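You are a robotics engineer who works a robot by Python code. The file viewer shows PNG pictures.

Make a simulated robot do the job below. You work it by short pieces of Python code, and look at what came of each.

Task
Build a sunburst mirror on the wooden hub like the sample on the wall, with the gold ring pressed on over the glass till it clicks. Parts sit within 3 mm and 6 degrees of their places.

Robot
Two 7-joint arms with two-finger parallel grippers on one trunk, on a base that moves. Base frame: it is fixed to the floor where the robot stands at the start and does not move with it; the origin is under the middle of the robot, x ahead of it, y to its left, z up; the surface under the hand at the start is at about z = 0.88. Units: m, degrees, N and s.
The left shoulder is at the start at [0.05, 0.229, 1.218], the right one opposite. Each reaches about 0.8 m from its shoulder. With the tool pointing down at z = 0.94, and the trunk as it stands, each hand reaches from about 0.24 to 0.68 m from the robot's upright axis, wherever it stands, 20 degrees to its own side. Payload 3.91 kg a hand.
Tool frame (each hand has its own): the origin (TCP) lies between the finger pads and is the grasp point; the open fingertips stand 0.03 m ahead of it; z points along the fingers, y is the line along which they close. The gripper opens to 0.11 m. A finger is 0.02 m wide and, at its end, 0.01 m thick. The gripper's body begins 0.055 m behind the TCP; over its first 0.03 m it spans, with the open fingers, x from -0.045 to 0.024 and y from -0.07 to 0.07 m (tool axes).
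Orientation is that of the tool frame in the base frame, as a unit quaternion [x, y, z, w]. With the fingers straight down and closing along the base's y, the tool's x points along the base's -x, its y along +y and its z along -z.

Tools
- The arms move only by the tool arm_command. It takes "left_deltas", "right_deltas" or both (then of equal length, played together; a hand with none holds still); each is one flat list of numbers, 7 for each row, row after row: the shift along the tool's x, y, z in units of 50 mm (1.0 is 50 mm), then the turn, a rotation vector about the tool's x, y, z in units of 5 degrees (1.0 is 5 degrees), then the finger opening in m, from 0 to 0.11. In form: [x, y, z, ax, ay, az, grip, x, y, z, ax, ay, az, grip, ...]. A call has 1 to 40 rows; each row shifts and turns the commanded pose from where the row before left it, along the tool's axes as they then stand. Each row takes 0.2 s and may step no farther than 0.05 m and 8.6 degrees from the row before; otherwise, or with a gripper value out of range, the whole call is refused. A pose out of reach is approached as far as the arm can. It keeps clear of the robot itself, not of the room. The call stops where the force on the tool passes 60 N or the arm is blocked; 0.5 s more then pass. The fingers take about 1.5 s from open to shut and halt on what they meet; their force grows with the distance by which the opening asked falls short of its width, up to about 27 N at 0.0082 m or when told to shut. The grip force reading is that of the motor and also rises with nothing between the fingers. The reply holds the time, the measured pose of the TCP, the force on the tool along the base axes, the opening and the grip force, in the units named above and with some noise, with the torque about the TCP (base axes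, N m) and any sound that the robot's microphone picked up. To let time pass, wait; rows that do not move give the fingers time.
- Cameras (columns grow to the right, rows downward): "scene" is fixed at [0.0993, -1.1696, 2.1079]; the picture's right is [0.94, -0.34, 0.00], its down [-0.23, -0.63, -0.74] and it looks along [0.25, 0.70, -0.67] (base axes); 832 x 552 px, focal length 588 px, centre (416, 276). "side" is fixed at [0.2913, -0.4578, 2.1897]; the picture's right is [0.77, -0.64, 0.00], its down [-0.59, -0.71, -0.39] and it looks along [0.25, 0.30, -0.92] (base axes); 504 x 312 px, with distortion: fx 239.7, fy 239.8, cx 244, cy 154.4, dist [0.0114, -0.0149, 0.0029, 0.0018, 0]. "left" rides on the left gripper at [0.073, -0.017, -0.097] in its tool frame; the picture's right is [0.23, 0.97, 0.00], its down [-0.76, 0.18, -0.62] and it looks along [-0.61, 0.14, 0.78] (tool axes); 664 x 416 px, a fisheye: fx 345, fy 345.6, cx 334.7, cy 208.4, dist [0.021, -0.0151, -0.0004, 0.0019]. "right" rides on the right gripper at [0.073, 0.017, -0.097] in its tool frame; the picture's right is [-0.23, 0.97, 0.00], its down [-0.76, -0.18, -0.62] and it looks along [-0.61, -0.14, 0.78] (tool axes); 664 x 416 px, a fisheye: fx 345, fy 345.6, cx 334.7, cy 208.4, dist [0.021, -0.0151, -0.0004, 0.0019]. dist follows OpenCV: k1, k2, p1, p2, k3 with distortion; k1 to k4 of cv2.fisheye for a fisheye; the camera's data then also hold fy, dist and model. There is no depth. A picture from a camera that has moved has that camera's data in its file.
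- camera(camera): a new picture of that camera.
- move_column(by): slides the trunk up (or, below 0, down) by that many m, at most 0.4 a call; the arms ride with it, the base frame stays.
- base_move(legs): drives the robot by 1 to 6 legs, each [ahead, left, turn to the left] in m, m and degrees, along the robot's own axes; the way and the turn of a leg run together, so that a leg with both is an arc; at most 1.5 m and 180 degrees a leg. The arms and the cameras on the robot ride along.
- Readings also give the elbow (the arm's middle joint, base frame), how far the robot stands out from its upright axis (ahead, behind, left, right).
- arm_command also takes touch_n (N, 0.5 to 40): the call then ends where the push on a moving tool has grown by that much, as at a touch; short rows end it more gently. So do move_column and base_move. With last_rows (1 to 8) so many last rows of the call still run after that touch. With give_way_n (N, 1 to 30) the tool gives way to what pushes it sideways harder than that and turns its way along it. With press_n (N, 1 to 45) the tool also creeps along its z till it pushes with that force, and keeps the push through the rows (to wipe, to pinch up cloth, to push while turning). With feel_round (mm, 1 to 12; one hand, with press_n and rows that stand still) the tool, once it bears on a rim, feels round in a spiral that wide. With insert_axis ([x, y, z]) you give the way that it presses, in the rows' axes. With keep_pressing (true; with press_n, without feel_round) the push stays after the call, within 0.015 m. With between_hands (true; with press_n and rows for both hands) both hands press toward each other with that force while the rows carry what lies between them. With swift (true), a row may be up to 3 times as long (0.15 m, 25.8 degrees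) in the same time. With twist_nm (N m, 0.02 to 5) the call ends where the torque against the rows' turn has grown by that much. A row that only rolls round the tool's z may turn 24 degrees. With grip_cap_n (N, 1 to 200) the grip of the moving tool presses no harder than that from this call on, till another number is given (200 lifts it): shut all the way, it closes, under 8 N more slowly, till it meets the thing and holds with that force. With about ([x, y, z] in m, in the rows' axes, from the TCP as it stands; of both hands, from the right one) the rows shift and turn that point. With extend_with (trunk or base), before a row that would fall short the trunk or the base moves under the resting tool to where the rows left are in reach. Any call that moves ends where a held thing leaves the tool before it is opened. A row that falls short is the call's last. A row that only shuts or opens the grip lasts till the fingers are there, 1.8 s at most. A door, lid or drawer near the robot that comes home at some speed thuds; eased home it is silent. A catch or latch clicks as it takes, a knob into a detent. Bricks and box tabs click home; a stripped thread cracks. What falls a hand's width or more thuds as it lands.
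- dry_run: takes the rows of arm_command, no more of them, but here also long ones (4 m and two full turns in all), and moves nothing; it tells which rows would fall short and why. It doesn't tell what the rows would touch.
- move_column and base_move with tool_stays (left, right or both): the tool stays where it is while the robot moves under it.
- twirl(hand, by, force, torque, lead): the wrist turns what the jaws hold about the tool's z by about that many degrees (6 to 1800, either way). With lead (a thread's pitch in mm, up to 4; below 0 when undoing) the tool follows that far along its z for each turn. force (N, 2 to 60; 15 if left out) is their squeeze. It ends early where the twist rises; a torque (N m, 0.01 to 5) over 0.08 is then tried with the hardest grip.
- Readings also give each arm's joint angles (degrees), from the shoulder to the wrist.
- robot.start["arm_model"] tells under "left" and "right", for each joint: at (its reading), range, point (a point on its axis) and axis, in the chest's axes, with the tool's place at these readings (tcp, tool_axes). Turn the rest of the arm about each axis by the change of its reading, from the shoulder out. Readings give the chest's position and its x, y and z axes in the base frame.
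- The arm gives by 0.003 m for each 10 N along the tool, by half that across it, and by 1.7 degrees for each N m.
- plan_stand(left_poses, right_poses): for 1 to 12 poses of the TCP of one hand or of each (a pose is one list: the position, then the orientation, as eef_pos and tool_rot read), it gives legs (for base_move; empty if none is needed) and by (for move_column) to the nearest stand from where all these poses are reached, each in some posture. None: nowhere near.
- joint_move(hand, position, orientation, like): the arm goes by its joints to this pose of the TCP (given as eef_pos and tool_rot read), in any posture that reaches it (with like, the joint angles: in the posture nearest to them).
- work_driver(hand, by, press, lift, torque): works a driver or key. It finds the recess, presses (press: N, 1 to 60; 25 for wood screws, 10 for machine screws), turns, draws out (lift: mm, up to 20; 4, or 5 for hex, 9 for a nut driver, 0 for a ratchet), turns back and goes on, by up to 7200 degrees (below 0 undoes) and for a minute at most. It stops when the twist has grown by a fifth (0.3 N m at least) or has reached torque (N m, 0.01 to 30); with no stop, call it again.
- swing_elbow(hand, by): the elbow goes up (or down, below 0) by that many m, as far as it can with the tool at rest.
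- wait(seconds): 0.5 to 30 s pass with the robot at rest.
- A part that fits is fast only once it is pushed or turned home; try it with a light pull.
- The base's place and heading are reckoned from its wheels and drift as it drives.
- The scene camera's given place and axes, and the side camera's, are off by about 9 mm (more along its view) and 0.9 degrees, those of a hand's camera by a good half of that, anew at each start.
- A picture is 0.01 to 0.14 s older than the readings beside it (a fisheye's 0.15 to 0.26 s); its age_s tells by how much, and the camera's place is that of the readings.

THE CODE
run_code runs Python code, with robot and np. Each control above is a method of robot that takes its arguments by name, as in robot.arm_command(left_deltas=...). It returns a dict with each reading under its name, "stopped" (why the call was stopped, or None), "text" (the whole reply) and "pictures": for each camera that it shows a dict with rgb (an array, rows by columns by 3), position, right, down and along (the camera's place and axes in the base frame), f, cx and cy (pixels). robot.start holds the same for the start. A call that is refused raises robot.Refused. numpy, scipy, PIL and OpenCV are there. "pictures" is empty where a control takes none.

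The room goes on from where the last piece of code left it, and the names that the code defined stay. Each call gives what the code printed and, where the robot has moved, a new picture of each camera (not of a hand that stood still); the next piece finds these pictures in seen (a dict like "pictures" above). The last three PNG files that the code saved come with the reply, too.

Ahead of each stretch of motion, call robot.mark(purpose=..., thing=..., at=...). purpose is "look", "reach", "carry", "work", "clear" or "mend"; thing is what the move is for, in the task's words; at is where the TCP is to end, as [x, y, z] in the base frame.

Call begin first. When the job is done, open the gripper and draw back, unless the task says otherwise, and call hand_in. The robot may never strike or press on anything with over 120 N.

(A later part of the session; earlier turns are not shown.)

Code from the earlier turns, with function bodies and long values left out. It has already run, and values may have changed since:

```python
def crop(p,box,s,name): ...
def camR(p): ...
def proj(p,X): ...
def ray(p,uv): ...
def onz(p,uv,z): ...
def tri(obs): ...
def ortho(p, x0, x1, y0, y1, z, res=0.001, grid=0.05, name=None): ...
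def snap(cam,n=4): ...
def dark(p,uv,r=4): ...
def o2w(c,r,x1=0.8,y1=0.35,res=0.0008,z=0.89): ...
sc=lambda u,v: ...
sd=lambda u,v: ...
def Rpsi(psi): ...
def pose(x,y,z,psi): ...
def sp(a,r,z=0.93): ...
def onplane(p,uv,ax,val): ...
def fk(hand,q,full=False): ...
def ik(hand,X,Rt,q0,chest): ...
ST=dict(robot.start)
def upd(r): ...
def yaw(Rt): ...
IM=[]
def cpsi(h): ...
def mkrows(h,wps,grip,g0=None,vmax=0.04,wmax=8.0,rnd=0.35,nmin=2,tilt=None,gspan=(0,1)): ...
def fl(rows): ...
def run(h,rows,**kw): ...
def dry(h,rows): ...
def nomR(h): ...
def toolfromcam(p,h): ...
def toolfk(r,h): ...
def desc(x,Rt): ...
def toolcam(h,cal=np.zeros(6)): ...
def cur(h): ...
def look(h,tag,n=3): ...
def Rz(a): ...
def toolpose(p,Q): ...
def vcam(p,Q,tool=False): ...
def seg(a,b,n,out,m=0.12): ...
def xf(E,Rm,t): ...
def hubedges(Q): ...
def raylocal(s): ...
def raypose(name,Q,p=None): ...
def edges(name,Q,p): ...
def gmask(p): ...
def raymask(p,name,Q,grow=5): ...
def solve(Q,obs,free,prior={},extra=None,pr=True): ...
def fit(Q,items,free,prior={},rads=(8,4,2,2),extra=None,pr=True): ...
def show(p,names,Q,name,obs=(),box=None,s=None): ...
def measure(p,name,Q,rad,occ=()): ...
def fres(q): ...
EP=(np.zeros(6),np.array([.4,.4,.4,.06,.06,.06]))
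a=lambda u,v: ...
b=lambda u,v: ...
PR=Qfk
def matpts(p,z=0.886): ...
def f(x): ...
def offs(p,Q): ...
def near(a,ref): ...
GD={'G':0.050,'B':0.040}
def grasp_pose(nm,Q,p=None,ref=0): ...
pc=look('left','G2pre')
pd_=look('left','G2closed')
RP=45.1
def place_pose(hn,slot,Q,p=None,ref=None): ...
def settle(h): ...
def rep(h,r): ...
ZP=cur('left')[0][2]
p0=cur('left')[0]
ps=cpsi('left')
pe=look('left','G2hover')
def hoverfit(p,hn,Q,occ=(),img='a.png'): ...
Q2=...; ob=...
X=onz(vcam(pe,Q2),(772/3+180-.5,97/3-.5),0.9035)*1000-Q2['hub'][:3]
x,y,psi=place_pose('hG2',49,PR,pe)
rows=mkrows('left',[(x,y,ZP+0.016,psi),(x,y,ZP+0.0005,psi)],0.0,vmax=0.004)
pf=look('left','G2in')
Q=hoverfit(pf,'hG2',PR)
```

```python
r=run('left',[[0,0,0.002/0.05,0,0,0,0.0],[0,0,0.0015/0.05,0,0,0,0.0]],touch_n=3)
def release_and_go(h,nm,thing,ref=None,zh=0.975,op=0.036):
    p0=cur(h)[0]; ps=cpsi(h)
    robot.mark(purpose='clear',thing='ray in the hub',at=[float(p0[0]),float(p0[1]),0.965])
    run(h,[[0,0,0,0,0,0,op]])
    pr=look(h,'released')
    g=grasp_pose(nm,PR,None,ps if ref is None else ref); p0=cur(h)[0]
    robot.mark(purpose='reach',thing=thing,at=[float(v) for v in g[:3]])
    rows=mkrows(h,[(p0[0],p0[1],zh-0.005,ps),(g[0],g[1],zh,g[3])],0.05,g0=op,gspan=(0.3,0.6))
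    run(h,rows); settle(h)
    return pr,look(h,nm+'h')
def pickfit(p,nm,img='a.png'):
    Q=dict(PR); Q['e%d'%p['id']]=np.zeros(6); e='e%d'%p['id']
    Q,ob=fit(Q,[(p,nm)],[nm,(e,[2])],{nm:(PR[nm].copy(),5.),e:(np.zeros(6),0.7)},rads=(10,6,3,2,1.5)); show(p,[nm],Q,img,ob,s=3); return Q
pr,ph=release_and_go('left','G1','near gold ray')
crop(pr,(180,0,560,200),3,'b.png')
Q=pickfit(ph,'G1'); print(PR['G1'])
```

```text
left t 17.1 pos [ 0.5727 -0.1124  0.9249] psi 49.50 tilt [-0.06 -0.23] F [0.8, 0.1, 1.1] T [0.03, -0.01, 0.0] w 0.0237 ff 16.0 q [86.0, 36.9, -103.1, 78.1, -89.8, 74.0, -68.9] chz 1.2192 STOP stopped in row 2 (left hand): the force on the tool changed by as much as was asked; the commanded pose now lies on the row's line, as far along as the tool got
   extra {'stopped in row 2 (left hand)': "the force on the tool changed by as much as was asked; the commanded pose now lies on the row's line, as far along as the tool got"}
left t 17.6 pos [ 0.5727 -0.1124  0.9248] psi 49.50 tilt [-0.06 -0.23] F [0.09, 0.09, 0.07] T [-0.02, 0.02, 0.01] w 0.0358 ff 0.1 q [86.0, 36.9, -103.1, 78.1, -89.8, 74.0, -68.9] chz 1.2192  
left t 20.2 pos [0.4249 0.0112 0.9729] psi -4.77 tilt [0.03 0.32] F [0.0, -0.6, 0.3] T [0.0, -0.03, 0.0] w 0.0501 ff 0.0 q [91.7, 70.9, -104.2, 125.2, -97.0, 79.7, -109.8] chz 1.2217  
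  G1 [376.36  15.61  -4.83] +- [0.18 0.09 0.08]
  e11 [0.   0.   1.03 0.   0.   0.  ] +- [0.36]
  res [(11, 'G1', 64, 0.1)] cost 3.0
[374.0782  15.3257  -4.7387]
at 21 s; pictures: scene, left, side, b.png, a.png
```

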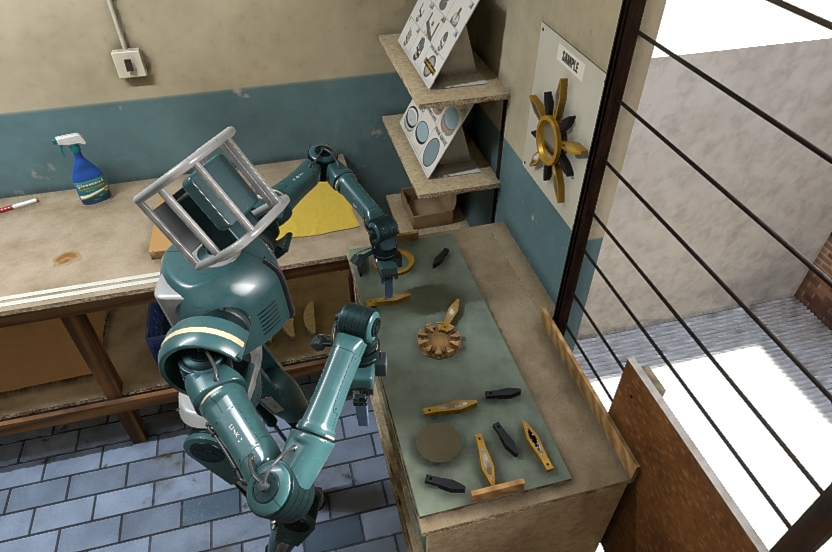

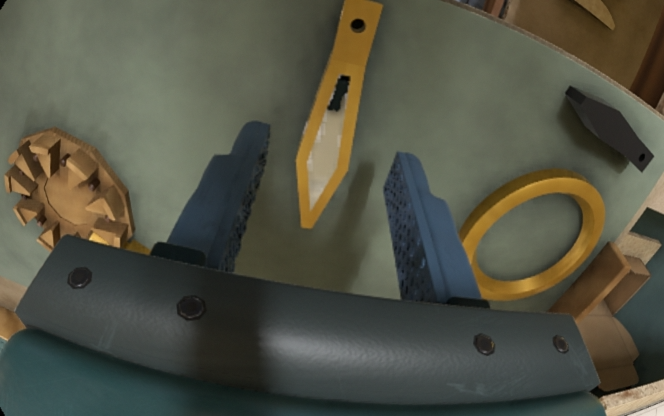

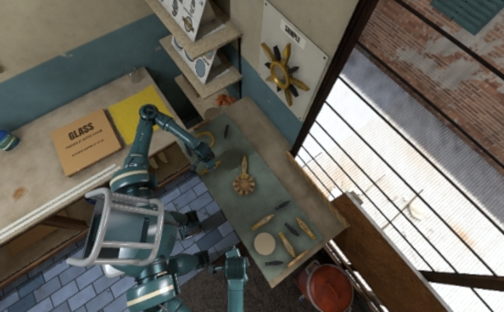

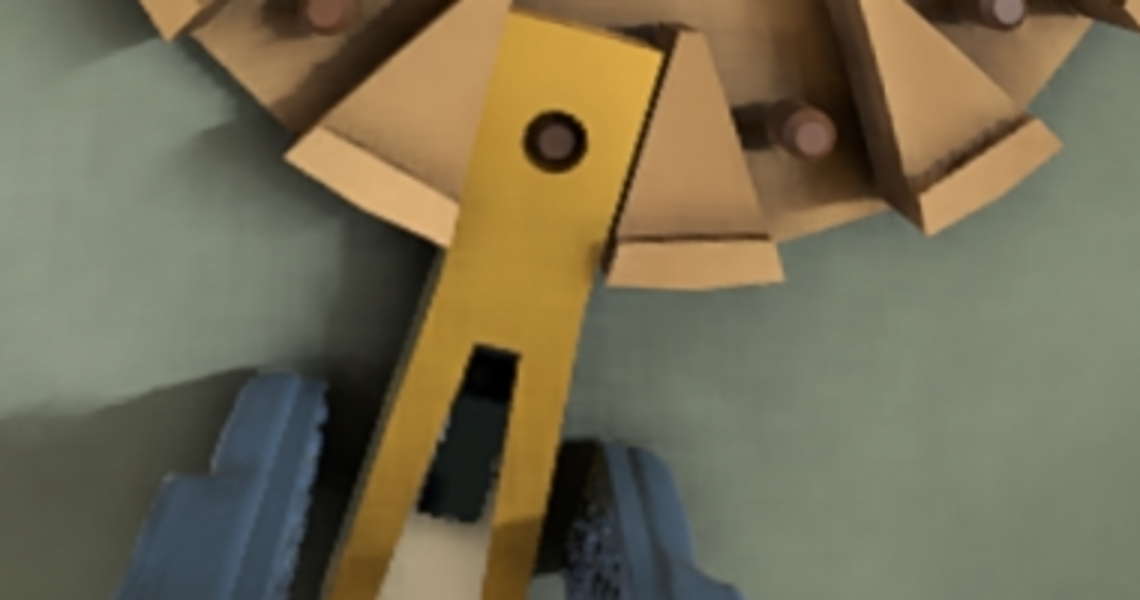

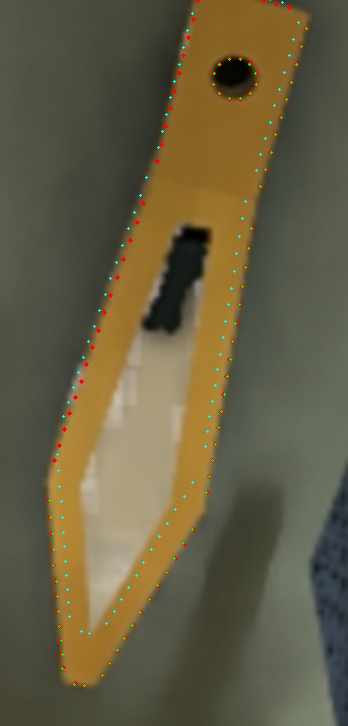

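```python
PLACED={}
def addplaced(nm,slot):
    hx,hy,hz,a0=PR['hub']; a=a0+36*round((slot-a0)/36); X=np.array([hx,hy,0])+Rz(a)@[RP,0,0]; PR[nm]=np.array([X[0],X[1],a]); PLACED[nm]=slot
addplaced('G2',49); RP=45.2
def pick(h,nm,p):
    global ZP
    g=grasp_pose(nm,PR,p,cpsi(h))
    rows=mkrows(h,[(g[0],g[1],0.948,g[3]),g],0.042,g0=0.05,vmax=0.02)
    rows=np.vstack([rows,[0,0,0,0,0,0,0.042],[0,0,0,0,0,0,0.0]])
    r=run(h,rows,grip_cap_n=20); assert not r['stopped']
    pc=look(h,nm+'closed'); hn='h'+nm; ZP=cur(h)[0][2]
    Q=dict(PR); Q[hn]=np.array([-GD[nm[0]]*1000,0,909-ZP*1000,0,0,0])
    Q,ob=fit(Q,[(pc,hn)],[hn],{hn:(Q[hn].copy(),np.array([3,2,1,2,.4,.4]))},rads=(10,6,3,2,1.5)); show(pc,[hn],Q,'b.png',ob,s=3)
    PR[hn]=Q[hn]; assert 0.015<ST[h+'_gripper_width']<0.03
    return pc
def carry(h,nm,slot,via=(),lift=0.045):
    hn='h'+nm; p0=cur(h)[0]; ps=cpsi(h); x,y,psi=place_pose(hn,slot,PR); psi=near(psi,slot)
    robot.mark(purpose='carry',thing=('gold' if nm[0]=='G' else 'black')+' ray',at=[float(x),float(y),float(ZP)])
    rows=mkrows(h,[(p0[0],p0[1],ZP+lift,ps),*via,(x,y,ZP+lift,psi),(x,y,ZP+0.021,psi)],0.0,vmax=0.035,wmax=8.3)
    d=dry(h,rows); assert 'every row is in reach' in d['text']
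    r=run(h,rows); assert not r['stopped']; rep(h,settle(h))
    p=look(h,nm+'hover'); Q=hoverfit(p,hn,PR,tuple(PLACED)); PR[hn]=Q[hn]; PR['e%d'%p['id']]=Q['e%d'%p['id']]
    t=np.array(place_pose(hn,slot,PR,p)); print('target',t,'corr mm',(t[:2]-cur(h)[0][:2])*1000,near(t[2],slot)-cpsi(h))
    return p
PR['G1']=Q['G1']; PR['e11']=Q['e11']
pick('left','G1',ph); pe=carry('left','G1',121)
```

```text
left t 23.2 pos [0.4257 0.0109 0.9246] psi -4.95 tilt [-0.07  0.09] F [0.17, 0.13, 0.15] T [-0.01, 0.04, -0.02] w 0.0239 ff 16.3 q [85.4, 68.9, -106.8, 122.2, -103.0, 73.3, -109.4] chz 1.2217  
  hG1 [-49.52  -0.01 -16.7    0.05   0.18  -0.06] +- [0.14 0.1  0.54 0.09 0.29 0.39]
  res [(12, 'hG1', 54, 0.12)] cost 2.4
dry 19 every row is in reach
left t 27.4 pos [ 0.4641 -0.101   0.9467] psi 121.05 tilt [ 0.02 -0.15] F [0.0, 0.0, 0.0] T [0.0, 0.01, 0.02] w 0.0239 ff 16.1 q [87.4, 47.0, -102.1, 107.9, -96.1, 77.1, 22.9] chz 1.2194  
left t 27.9 pos [ 0.4644 -0.1015  0.9473] psi 121.55 tilt [ 0.06 -0.24] F [0.11, -0.32, -0.36] T [0.0, -0.03, 0.02] w 0.0239 ff 16.5 q [87.4, 47.0, -102.0, 107.9, -96.1, 77.1, 23.4] chz 1.2194  
  hG1 [-49.54  -0.06 -16.69   0.09   0.19  -0.06] +- [0.12 0.07 0.26 0.08 0.19 0.3 ]
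  res [(13, 'hG1', 54, 0.14)] cost 1.6
  e13 [-0.86 -1.9  -1.3   0.01  0.   -0.56] +- [0.17 0.08 0.27 0.05 0.05 0.16]
  res [(13, 'hub', 49, 0.23)] cost 8.3
target [  0.4634  -0.1017 121.7609] corr mm [-0.9921 -0.2315] 0.20850655907636906
at 28 s; pictures: scene, left, side, b.png, a.png
```

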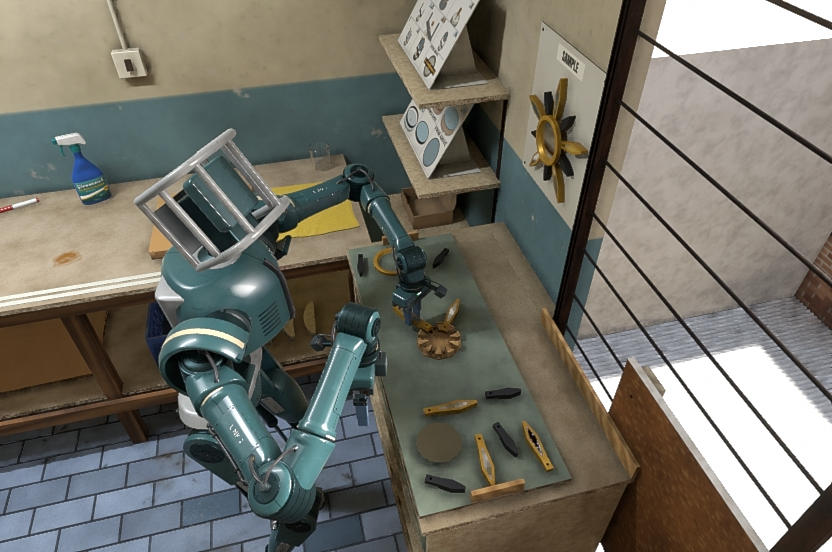

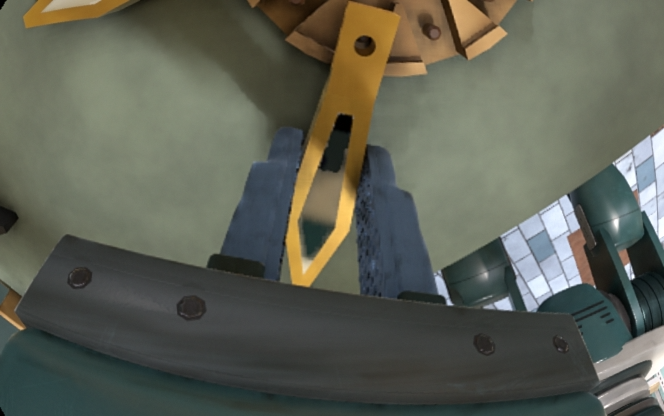

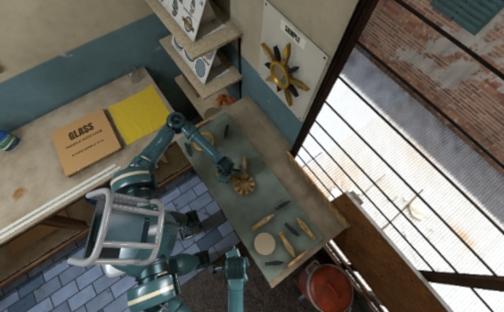

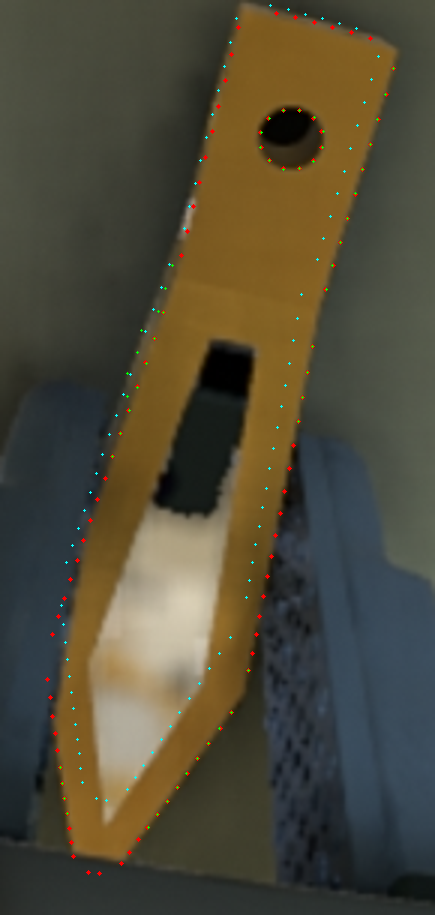

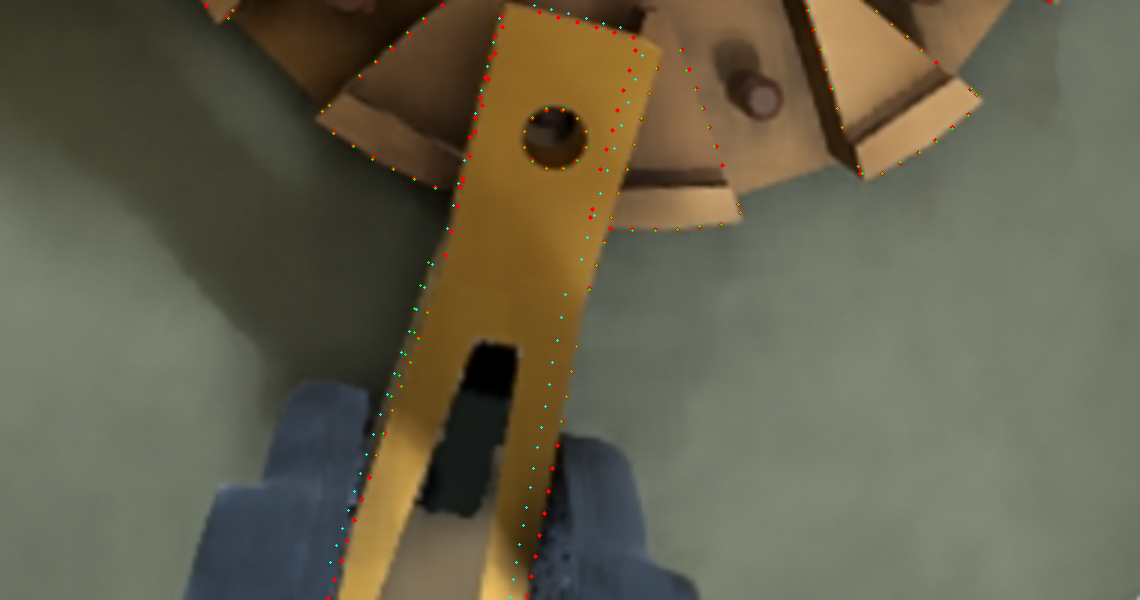

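```python
def insert(h,nm,slot,p):
    hn='h'+nm; x,y,psi=place_pose(hn,slot,PR,p); psi=near(psi,cpsi(h))
    zs=(PR['hub'][2]-PR[hn][2])/1000-offs(p,PR)[0][2]; zs=0.5*(zs+ZP)
    rows=mkrows(h,[(x,y,zs+0.0165,psi),(x,y,zs-0.003,psi)],0.0,vmax=0.004)
    r=run(h,rows,touch_n=3.5)
    pf=look(h,nm+'in'); Q=dict(PR); e='e%d'%pf['id']; Q[e]=PR['e%d'%p['id']].copy()
    Q,o1=fit(Q,[(pf,hn)],[hn],{hn:(Q[hn].copy(),np.array([1,1,.5,1,1,.3]))},rads=(3,2,1.5),pr=False)
    Q,o2=fit(Q,[(pf,'hub',(hn,)+tuple(PLACED))],[e],{e:(Q[e].copy(),np.array([1,1,1,.05,.05,1]))},rads=(4,2,2),pr=False)
    Rm,t=raypose(hn,Q,pf); a=Q['hub'][3]+36*round((slot-Q['hub'][3])/36); d=Rz(-a)@(t*1000-Q['hub'][:3])-[RP,0,0]
    dz=(cur(h)[0][2]-zs)*1000
    print('hole vs pin (radial, side, up) mm',d.round(2),'dz',round(dz,2),'in hand',Q[hn].round(2))
    return abs(dz)<2.2 and np.abs(d[:2]).max()<1.3 and d[2]<2.5
ok=insert('left','G1',121,pe)
if ok:
    addplaced('G1',121)
    pr,ph=release_and_go('left','B1','near black ray on the left',ref=255)
    crop(pr,(180,0,560,200),3,'b.png'); Q=pickfit(ph,'B1'); print(PR['B1'])
```

```text
left t 30.0 pos [ 0.4628 -0.1019  0.9261] psi 121.56 tilt [ 0.   -0.18] F [0.1, 0.0, -0.1] T [-0.02, 0.0, -0.01] w 0.0239 ff 16.3 q [85.0, 46.3, -102.9, 106.9, -98.3, 75.1, 23.7] chz 1.2194 STOP stopped in row 8 (left hand): the force on the tool changed by as much as was asked; the commanded pose now lies on the row's line, as far along as the tool got
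   extra {'stopped in row 8 (left hand)': "the force on the tool changed by as much as was asked; the commanded pose now lies on the row's line, as far along as the tool got"}
hole vs pin (radial, side, up) mm [-0.35  0.51 -0.14] dz 0.83 in hand [-49.55  -0.06 -16.84   0.1    0.09  -0.06]
left t 30.6 pos [ 0.4623 -0.1023  0.9263] psi 121.50 tilt [0.18 0.06] F [-0.16, 0.19, -0.05] T [-0.01, 0.01, 0.03] w 0.0355 ff 0.1 q [85.1, 46.1, -103.0, 107.0, -98.5, 75.3, 24.0] chz 1.2194  
left t 34.9 pos [0.3892 0.1813 0.9753] psi 255.31 tilt [-0.16 -0.3 ] F [-0.6, 0.6, -0.2] T [0.02, 0.02, 0.0] w 0.0499 ff 0.0 q [87.3, 105.9, -98.6, 128.4, -96.1, 80.7, 118.3] chz 1.2154  
  B1 [ 401.94  220.11 -104.9 ] +- [0.13 0.19 0.16]
  e16 [ 0.    0.   -0.34  0.    0.    0.  ] +- [0.52]
  res [(16, 'B1', 60, 0.21)] cost 3.5
[ 400.1916  220.7811 -104.6583]
at 35 s; pictures: scene, left, side, b.png, a.png
```

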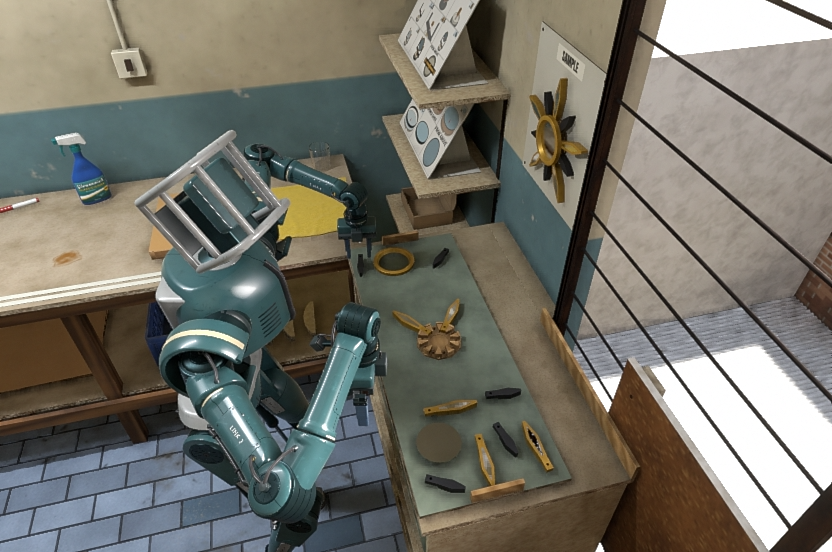

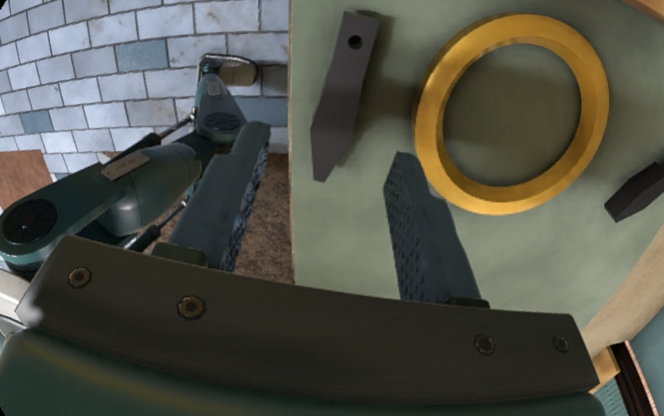

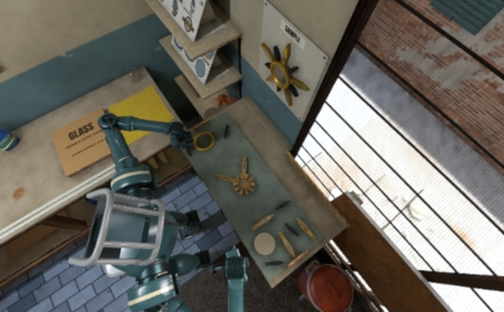

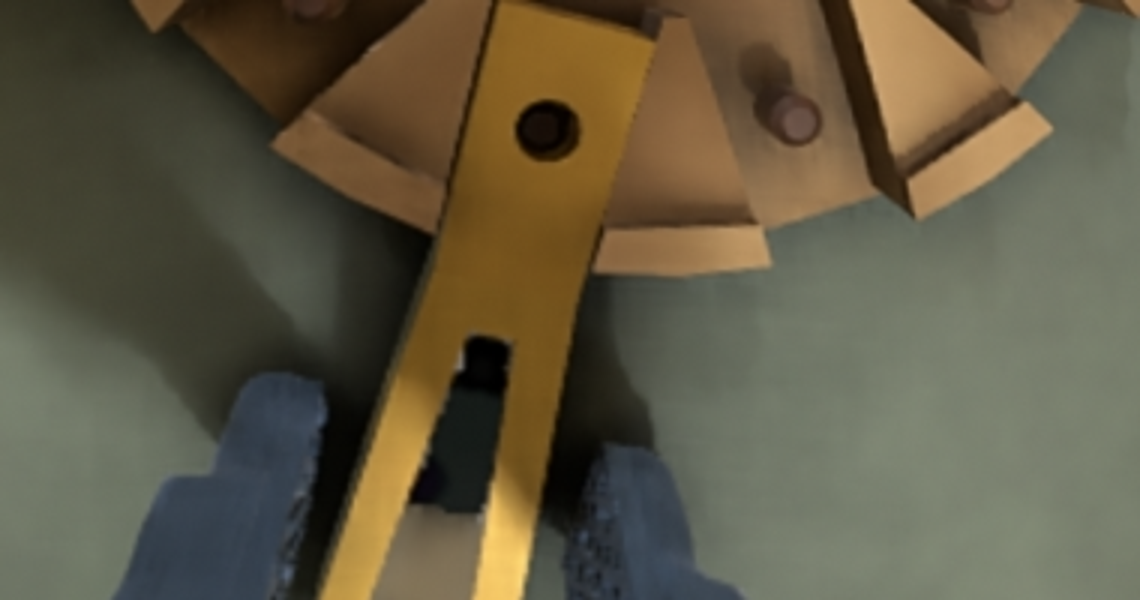

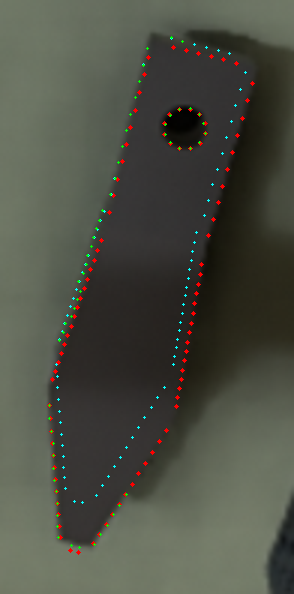

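```python
Q['e7']=np.zeros(6); Q['bs'][0]=12.6; Q['bs'][1]=8.0; Q['bs'][5]=77; Q['bs'][6]=3.0
Q,ob=fit(Q,[(ph,'B1'),(IM[7],'B2'),(IM[5],'B2')],['B1','B2','bs','e7'],{'bs':(Q['bs'].copy(),np.array([.3,.1,.5,2,1,3,.3,.1,.3,.3])),'e7':EP},rads=(4,3,2,1.5)); show(ph,['B1'],Q,'c.png',ob,s=4)
for k in ('B1','B2','bs','e16','e7'): PR[k]=Q[k]
GD['B']=0.044
pick('left','B1',ph); pe=carry('left','B1',157)
```

```text
B1 [ 401.96  220.12 -104.9 ] +- [0.13 0.14 0.15]
  B2 [ 663.89  160.42 -139.2 ] +- [0.19 0.18 0.16]
  bs [12.36  8.02 18.23 48.66 11.1  78.41  3.01  3.12 17.5  11.62] +- [0.22 0.08 0.49 0.58 0.16 0.33 0.15 0.06 0.29 0.3 ]
  e7 [-0.27 -0.02 -0.34 -0.02  0.01  0.02] +- [0.22 0.29 0.26 0.06 0.06 0.06]
  res [(16, 'B1', 61, 0.16), (7, 'B2', 62, 0.14), (5, 'B2', 65, 0.14)] cost 6.7
left t 37.8 pos [0.3909 0.1777 0.9242] psi 255.13 tilt [0.1  0.32] F [-0.12, -0.11, -0.12] T [0.0, -0.04, 0.03] w 0.0208 ff 18.5 q [81.9, 101.9, -104.7, 126.0, -102.7, 71.0, 121.3] chz 1.2154  
  hB1 [-43.83   0.03 -15.04   0.01   0.02   0.04] +- [0.2  0.14 0.56 0.13 0.33 0.39]
  res [(17, 'hB1', 46, 0.26)] cost 2.3
dry 16 every row is in reach
left t 41.4 pos [ 0.4286 -0.1508  0.9438] psi 157.20 tilt [-0.1  -0.12] F [0.3, 0.1, -0.3] T [-0.02, 0.0, 0.01] w 0.0208 ff 17.9 q [86.3, 38.9, -101.2, 109.2, -97.2, 78.1, 68.6] chz 1.2178  
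left t 41.9 pos [ 0.4289 -0.1503  0.9439] psi 157.40 tilt [-0.09 -0.11] F [-0.18, -0.23, -0.47] T [0.01, 0.01, 0.0] w 0.0208 ff 18.0 q [86.3, 39.0, -101.2, 109.2, -97.2, 78.1, 68.7] chz 1.2178  
  hB1 [-44.08  -0.01 -15.03   0.03   0.01   0.06] +- [0.16 0.11 0.3  0.4  0.3  0.3 ]
  res [(18, 'hB1', 32, 0.48)] cost 2.5
  e18 [ 0.41 -0.45 -0.1  -0.    0.   -0.58] +- [0.15 0.13 0.22 0.05 0.05 0.14]
  res [(18, 'hub', 58, 0.17)] cost 2.6
target [  0.429   -0.1496 157.8402] corr mm [0.0627 0.7115] 0.43896241436749506
at 42 s; pictures: scene, left, side, c.png, b.png, a.png
```

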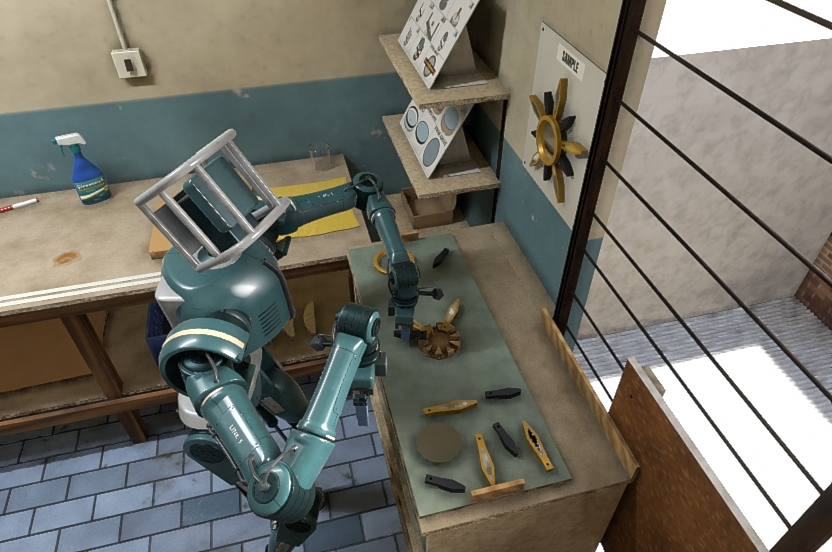

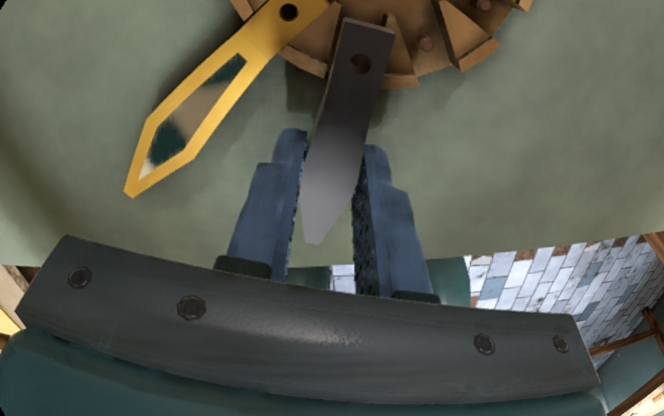

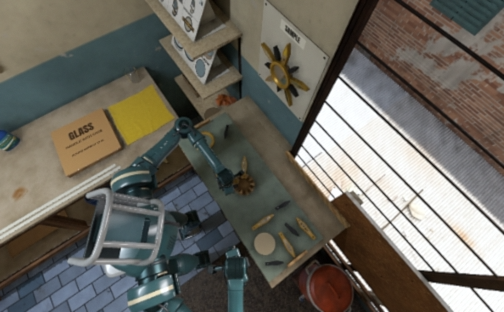

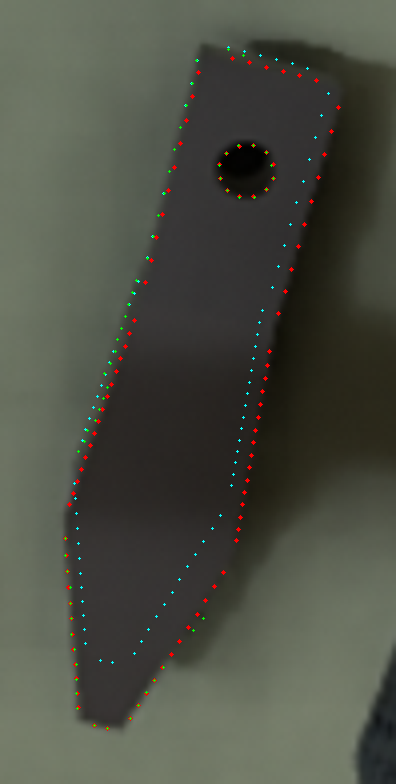

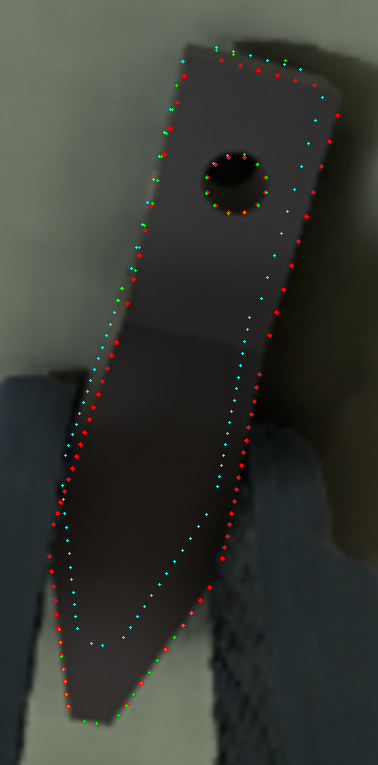

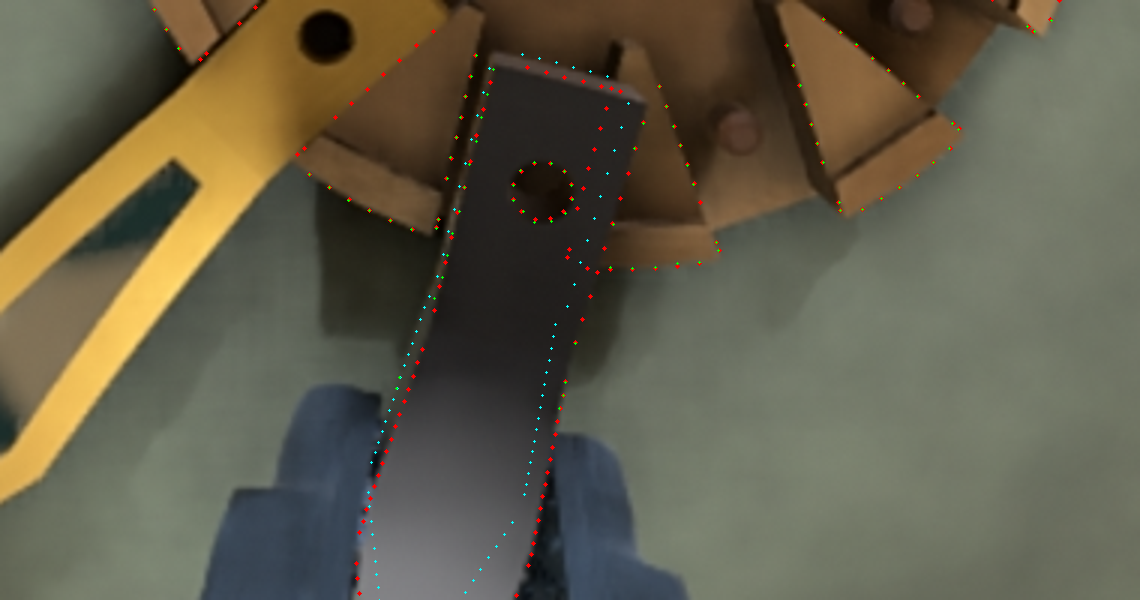

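```python
ok=insert('left','B1',157,pe)
if ok:
    addplaced('B1',157)
    pr,ph=release_and_go('left','B2','far black ray on the left',ref=221,op=0.033)
    crop(pr,(180,0,560,200),3,'b.png'); Q=pickfit(ph,'B2'); print(PR['B2'])
```

```text
left t 43.3 pos [ 0.4279 -0.1495  0.9384] psi 157.73 tilt [-0.06 -0.21] F [-1.7, -0.7, -0.1] T [-0.01, 0.01, -0.04] w 0.0208 ff 18.1 q [85.6, 39.1, -101.4, 109.3, -98.0, 77.6, 69.2] chz 1.2178 STOP stopped in row 5 (left hand): the force on the tool changed by as much as was asked; the commanded pose now lies on the row's line, as far along as the tool got
   extra {'stopped in row 5 (left hand)': "the force on the tool changed by as much as was asked; the commanded pose now lies on the row's line, as far along as the tool got"}
hole vs pin (radial, side, up) mm [ 1.26  0.01 15.18] dz 14.73 in hand [-43.62  -0.03 -14.92   0.07  -0.09   0.08]
at 43 s; pictures: scene, left, side
```

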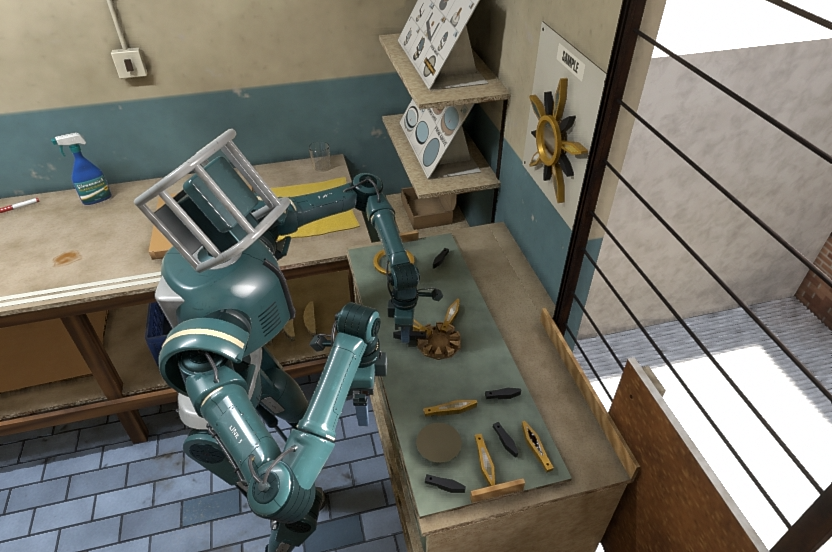

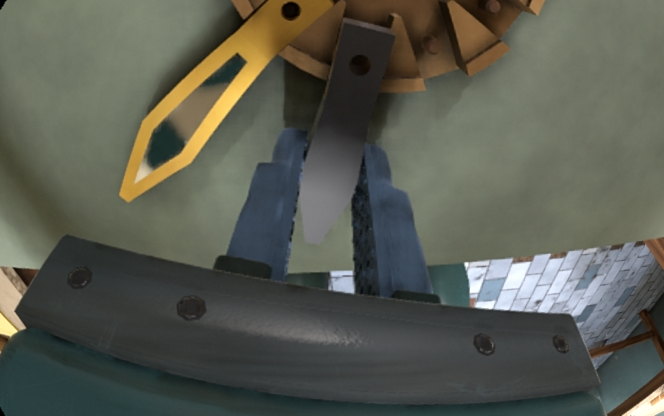

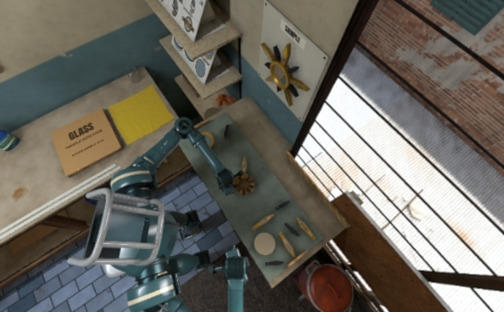

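```python
rep('left',settle('left'))
p=look('left','B1stuck',5); Q=hoverfit(p,'hB1',PR,tuple(PLACED)); print(place_pose('hB1',157,Q,p))
def bright(p,box,s,name,g=0.55): crop((255*(p['rgb']/255.)**g).astype(np.uint8),box,s,name)
bright(p,(270,0,450,160),6,'b.png'); bright(pe,(270,0,450,160),6,'c.png')
```

```text
left t 43.8 pos [ 0.4285 -0.1494  0.9384] psi 157.82 tilt [-0.04 -0.2 ] F [0.24, -0.29, -0.53] T [-0.02, -0.03, 0.0] w 0.0208 ff 17.9 q [85.6, 39.1, -101.4, 109.2, -98.0, 77.6, 69.2] chz 1.2178  
  hB1 [-43.54  -0.   -14.99   0.08   0.     0.09] +- [0.18 0.12 0.3  0.54 0.3  0.3 ]
  res [(20, 'hB1', 28, 0.9)] cost 3.4
  e20 [ 0.18 -0.47 -0.32  0.    0.   -0.19] +- [0.23 0.22 0.29 0.05 0.05 0.17]
  res [(20, 'hub', 50, 0.17)] cost 2.2
(np.float64(0.4297571845740333), np.float64(-0.14977700213575934), np.float64(157.39381311400888))
at 44 s; pictures: scene, side, a.png, b.png, c.png
```

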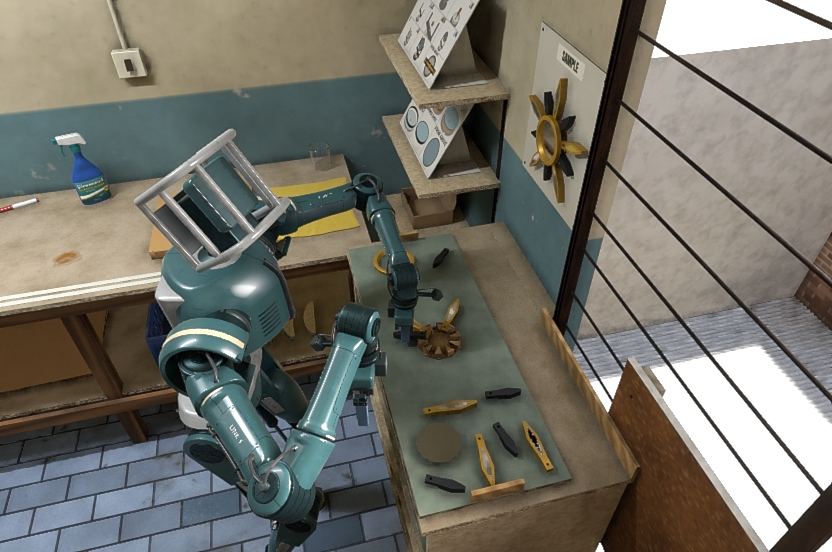

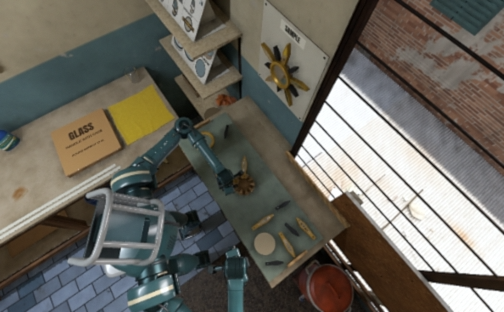

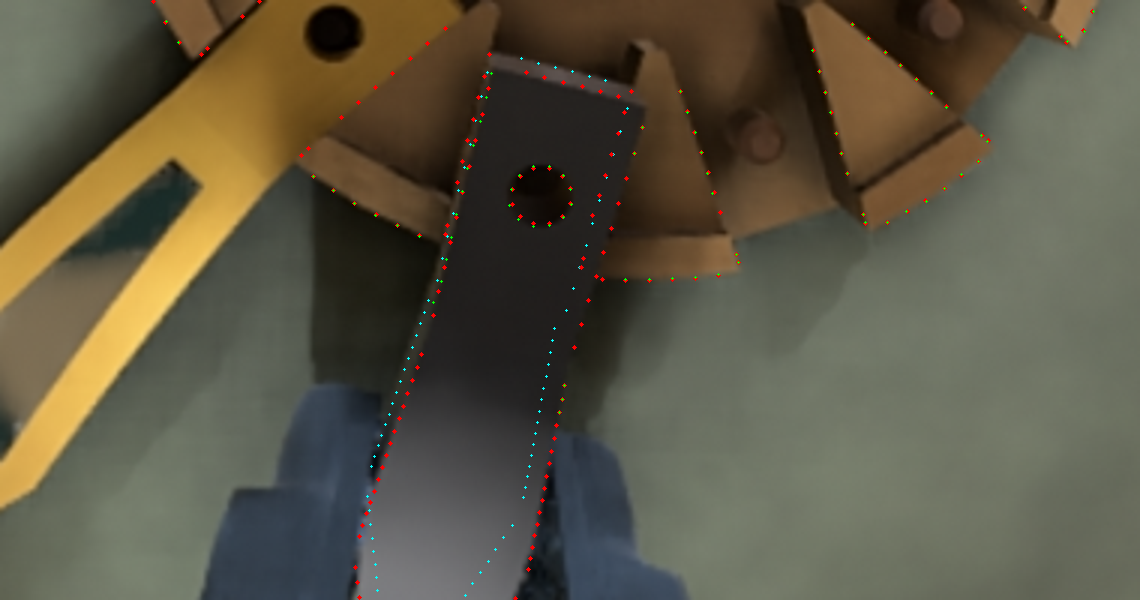

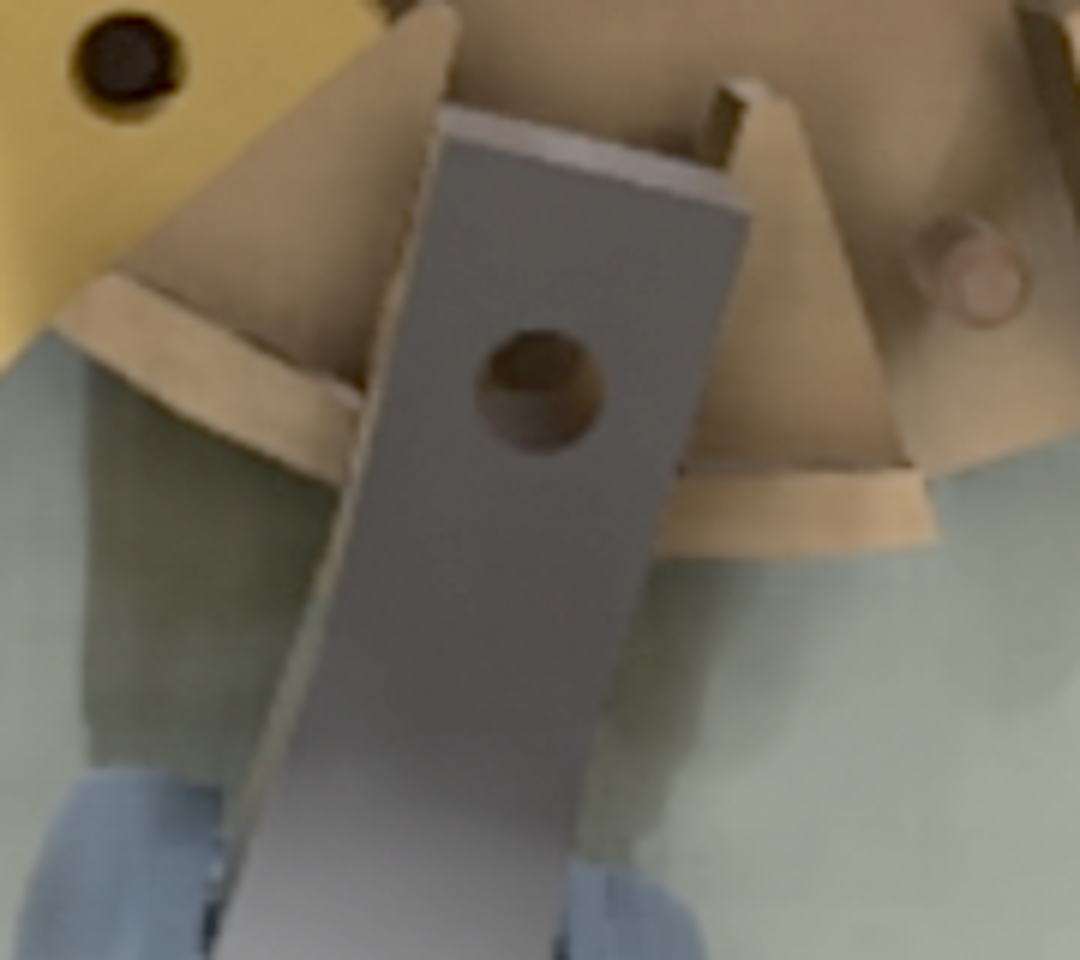

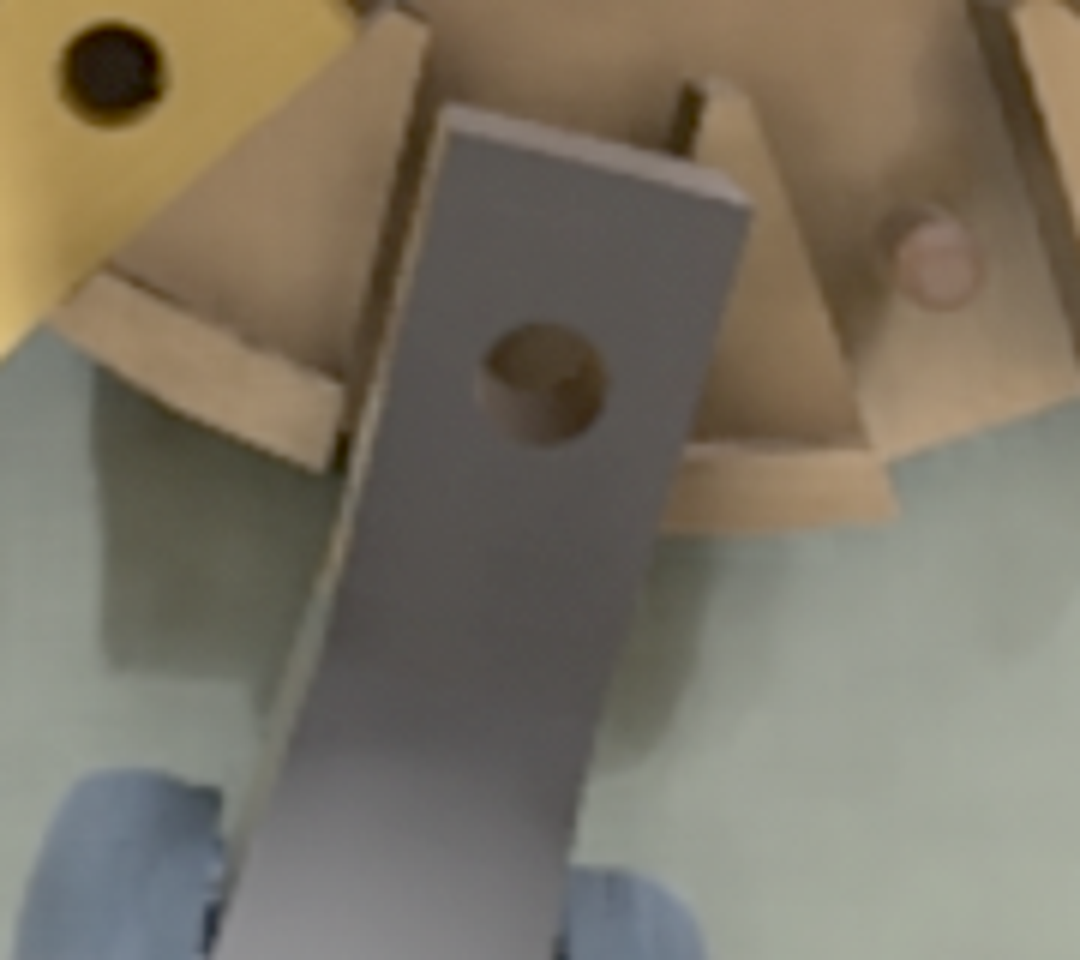

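```python
x,y,psi=place_pose('hB1',157,Q,p); p0=cur('left')[0]
d=Rz(157.3)@[-0.0010,0.0004,0]; print(d, np.array([x,y])-p0[:2])
rows=mkrows('left',[(p0[0]+d[0],p0[1]+d[1],p0[2]+0.0003,157.6)],0.0,vmax=0.004,tilt=np.degrees((Rpsi(cpsi('left')).inv()*cur('left')[1]).as_rotvec()))
rows=np.vstack([rows,[[0,0,0.003/0.05,0,0,0,0]]*6])
r=run('left',rows,touch_n=3.5)
def check(h,nm,slot,p):
    hn='h'+nm; pf=look(h,nm+'in'); Q=dict(PR); e='e%d'%pf['id']; Q[e]=PR['e%d'%p['id']].copy()
    Q,o2=fit(Q,[(pf,'hub',(hn,)+tuple(PLACED))],[e],{e:(Q[e].copy(),np.array([1,1,1,.05,.05,1]))},rads=(4,2,2),pr=False)
    Rm,t=raypose(hn,Q,pf); a=Q['hub'][3]+36*round((slot-Q['hub'][3])/36); d=Rz(-a)@(t*1000-Q['hub'][:3])-[RP,0,0]
    print('hole vs pin (radial, side, up) mm',d.round(2),'dz',round((cur(h)[0][2]-ZP)*1000,2)); bright(pf,(240,0,460,160),5,'c.png'); PR[e]=Q[e]; return pf,d
pf,d=check('left','B1',157,pe)
```

```text
[ 0.0008 -0.0008  0.    ] [ 0.0013 -0.0004]
left t 46.1 pos [ 0.429  -0.1497  0.9263] psi 157.79 tilt [-0.15 -0.16] F [0.0, 0.6, 1.0] T [0.04, 0.05, -0.01] w 0.0208 ff 15.7 q [84.2, 38.7, -101.9, 108.2, -99.2, 76.6, 68.9] chz 1.2178 STOP stopped in row 8 (left hand): the force on the tool changed by as much as was asked; the commanded pose now lies on the row's line, as far along as the tool got
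   extra {'stopped in row 8 (left hand)': "the force on the tool changed by as much as was asked; the commanded pose now lies on the row's line, as far along as the tool got"}
hole vs pin (radial, side, up) mm [-0.73  0.04  2.83] dz 2.04
at 46 s; pictures: scene, left, side, c.png
```

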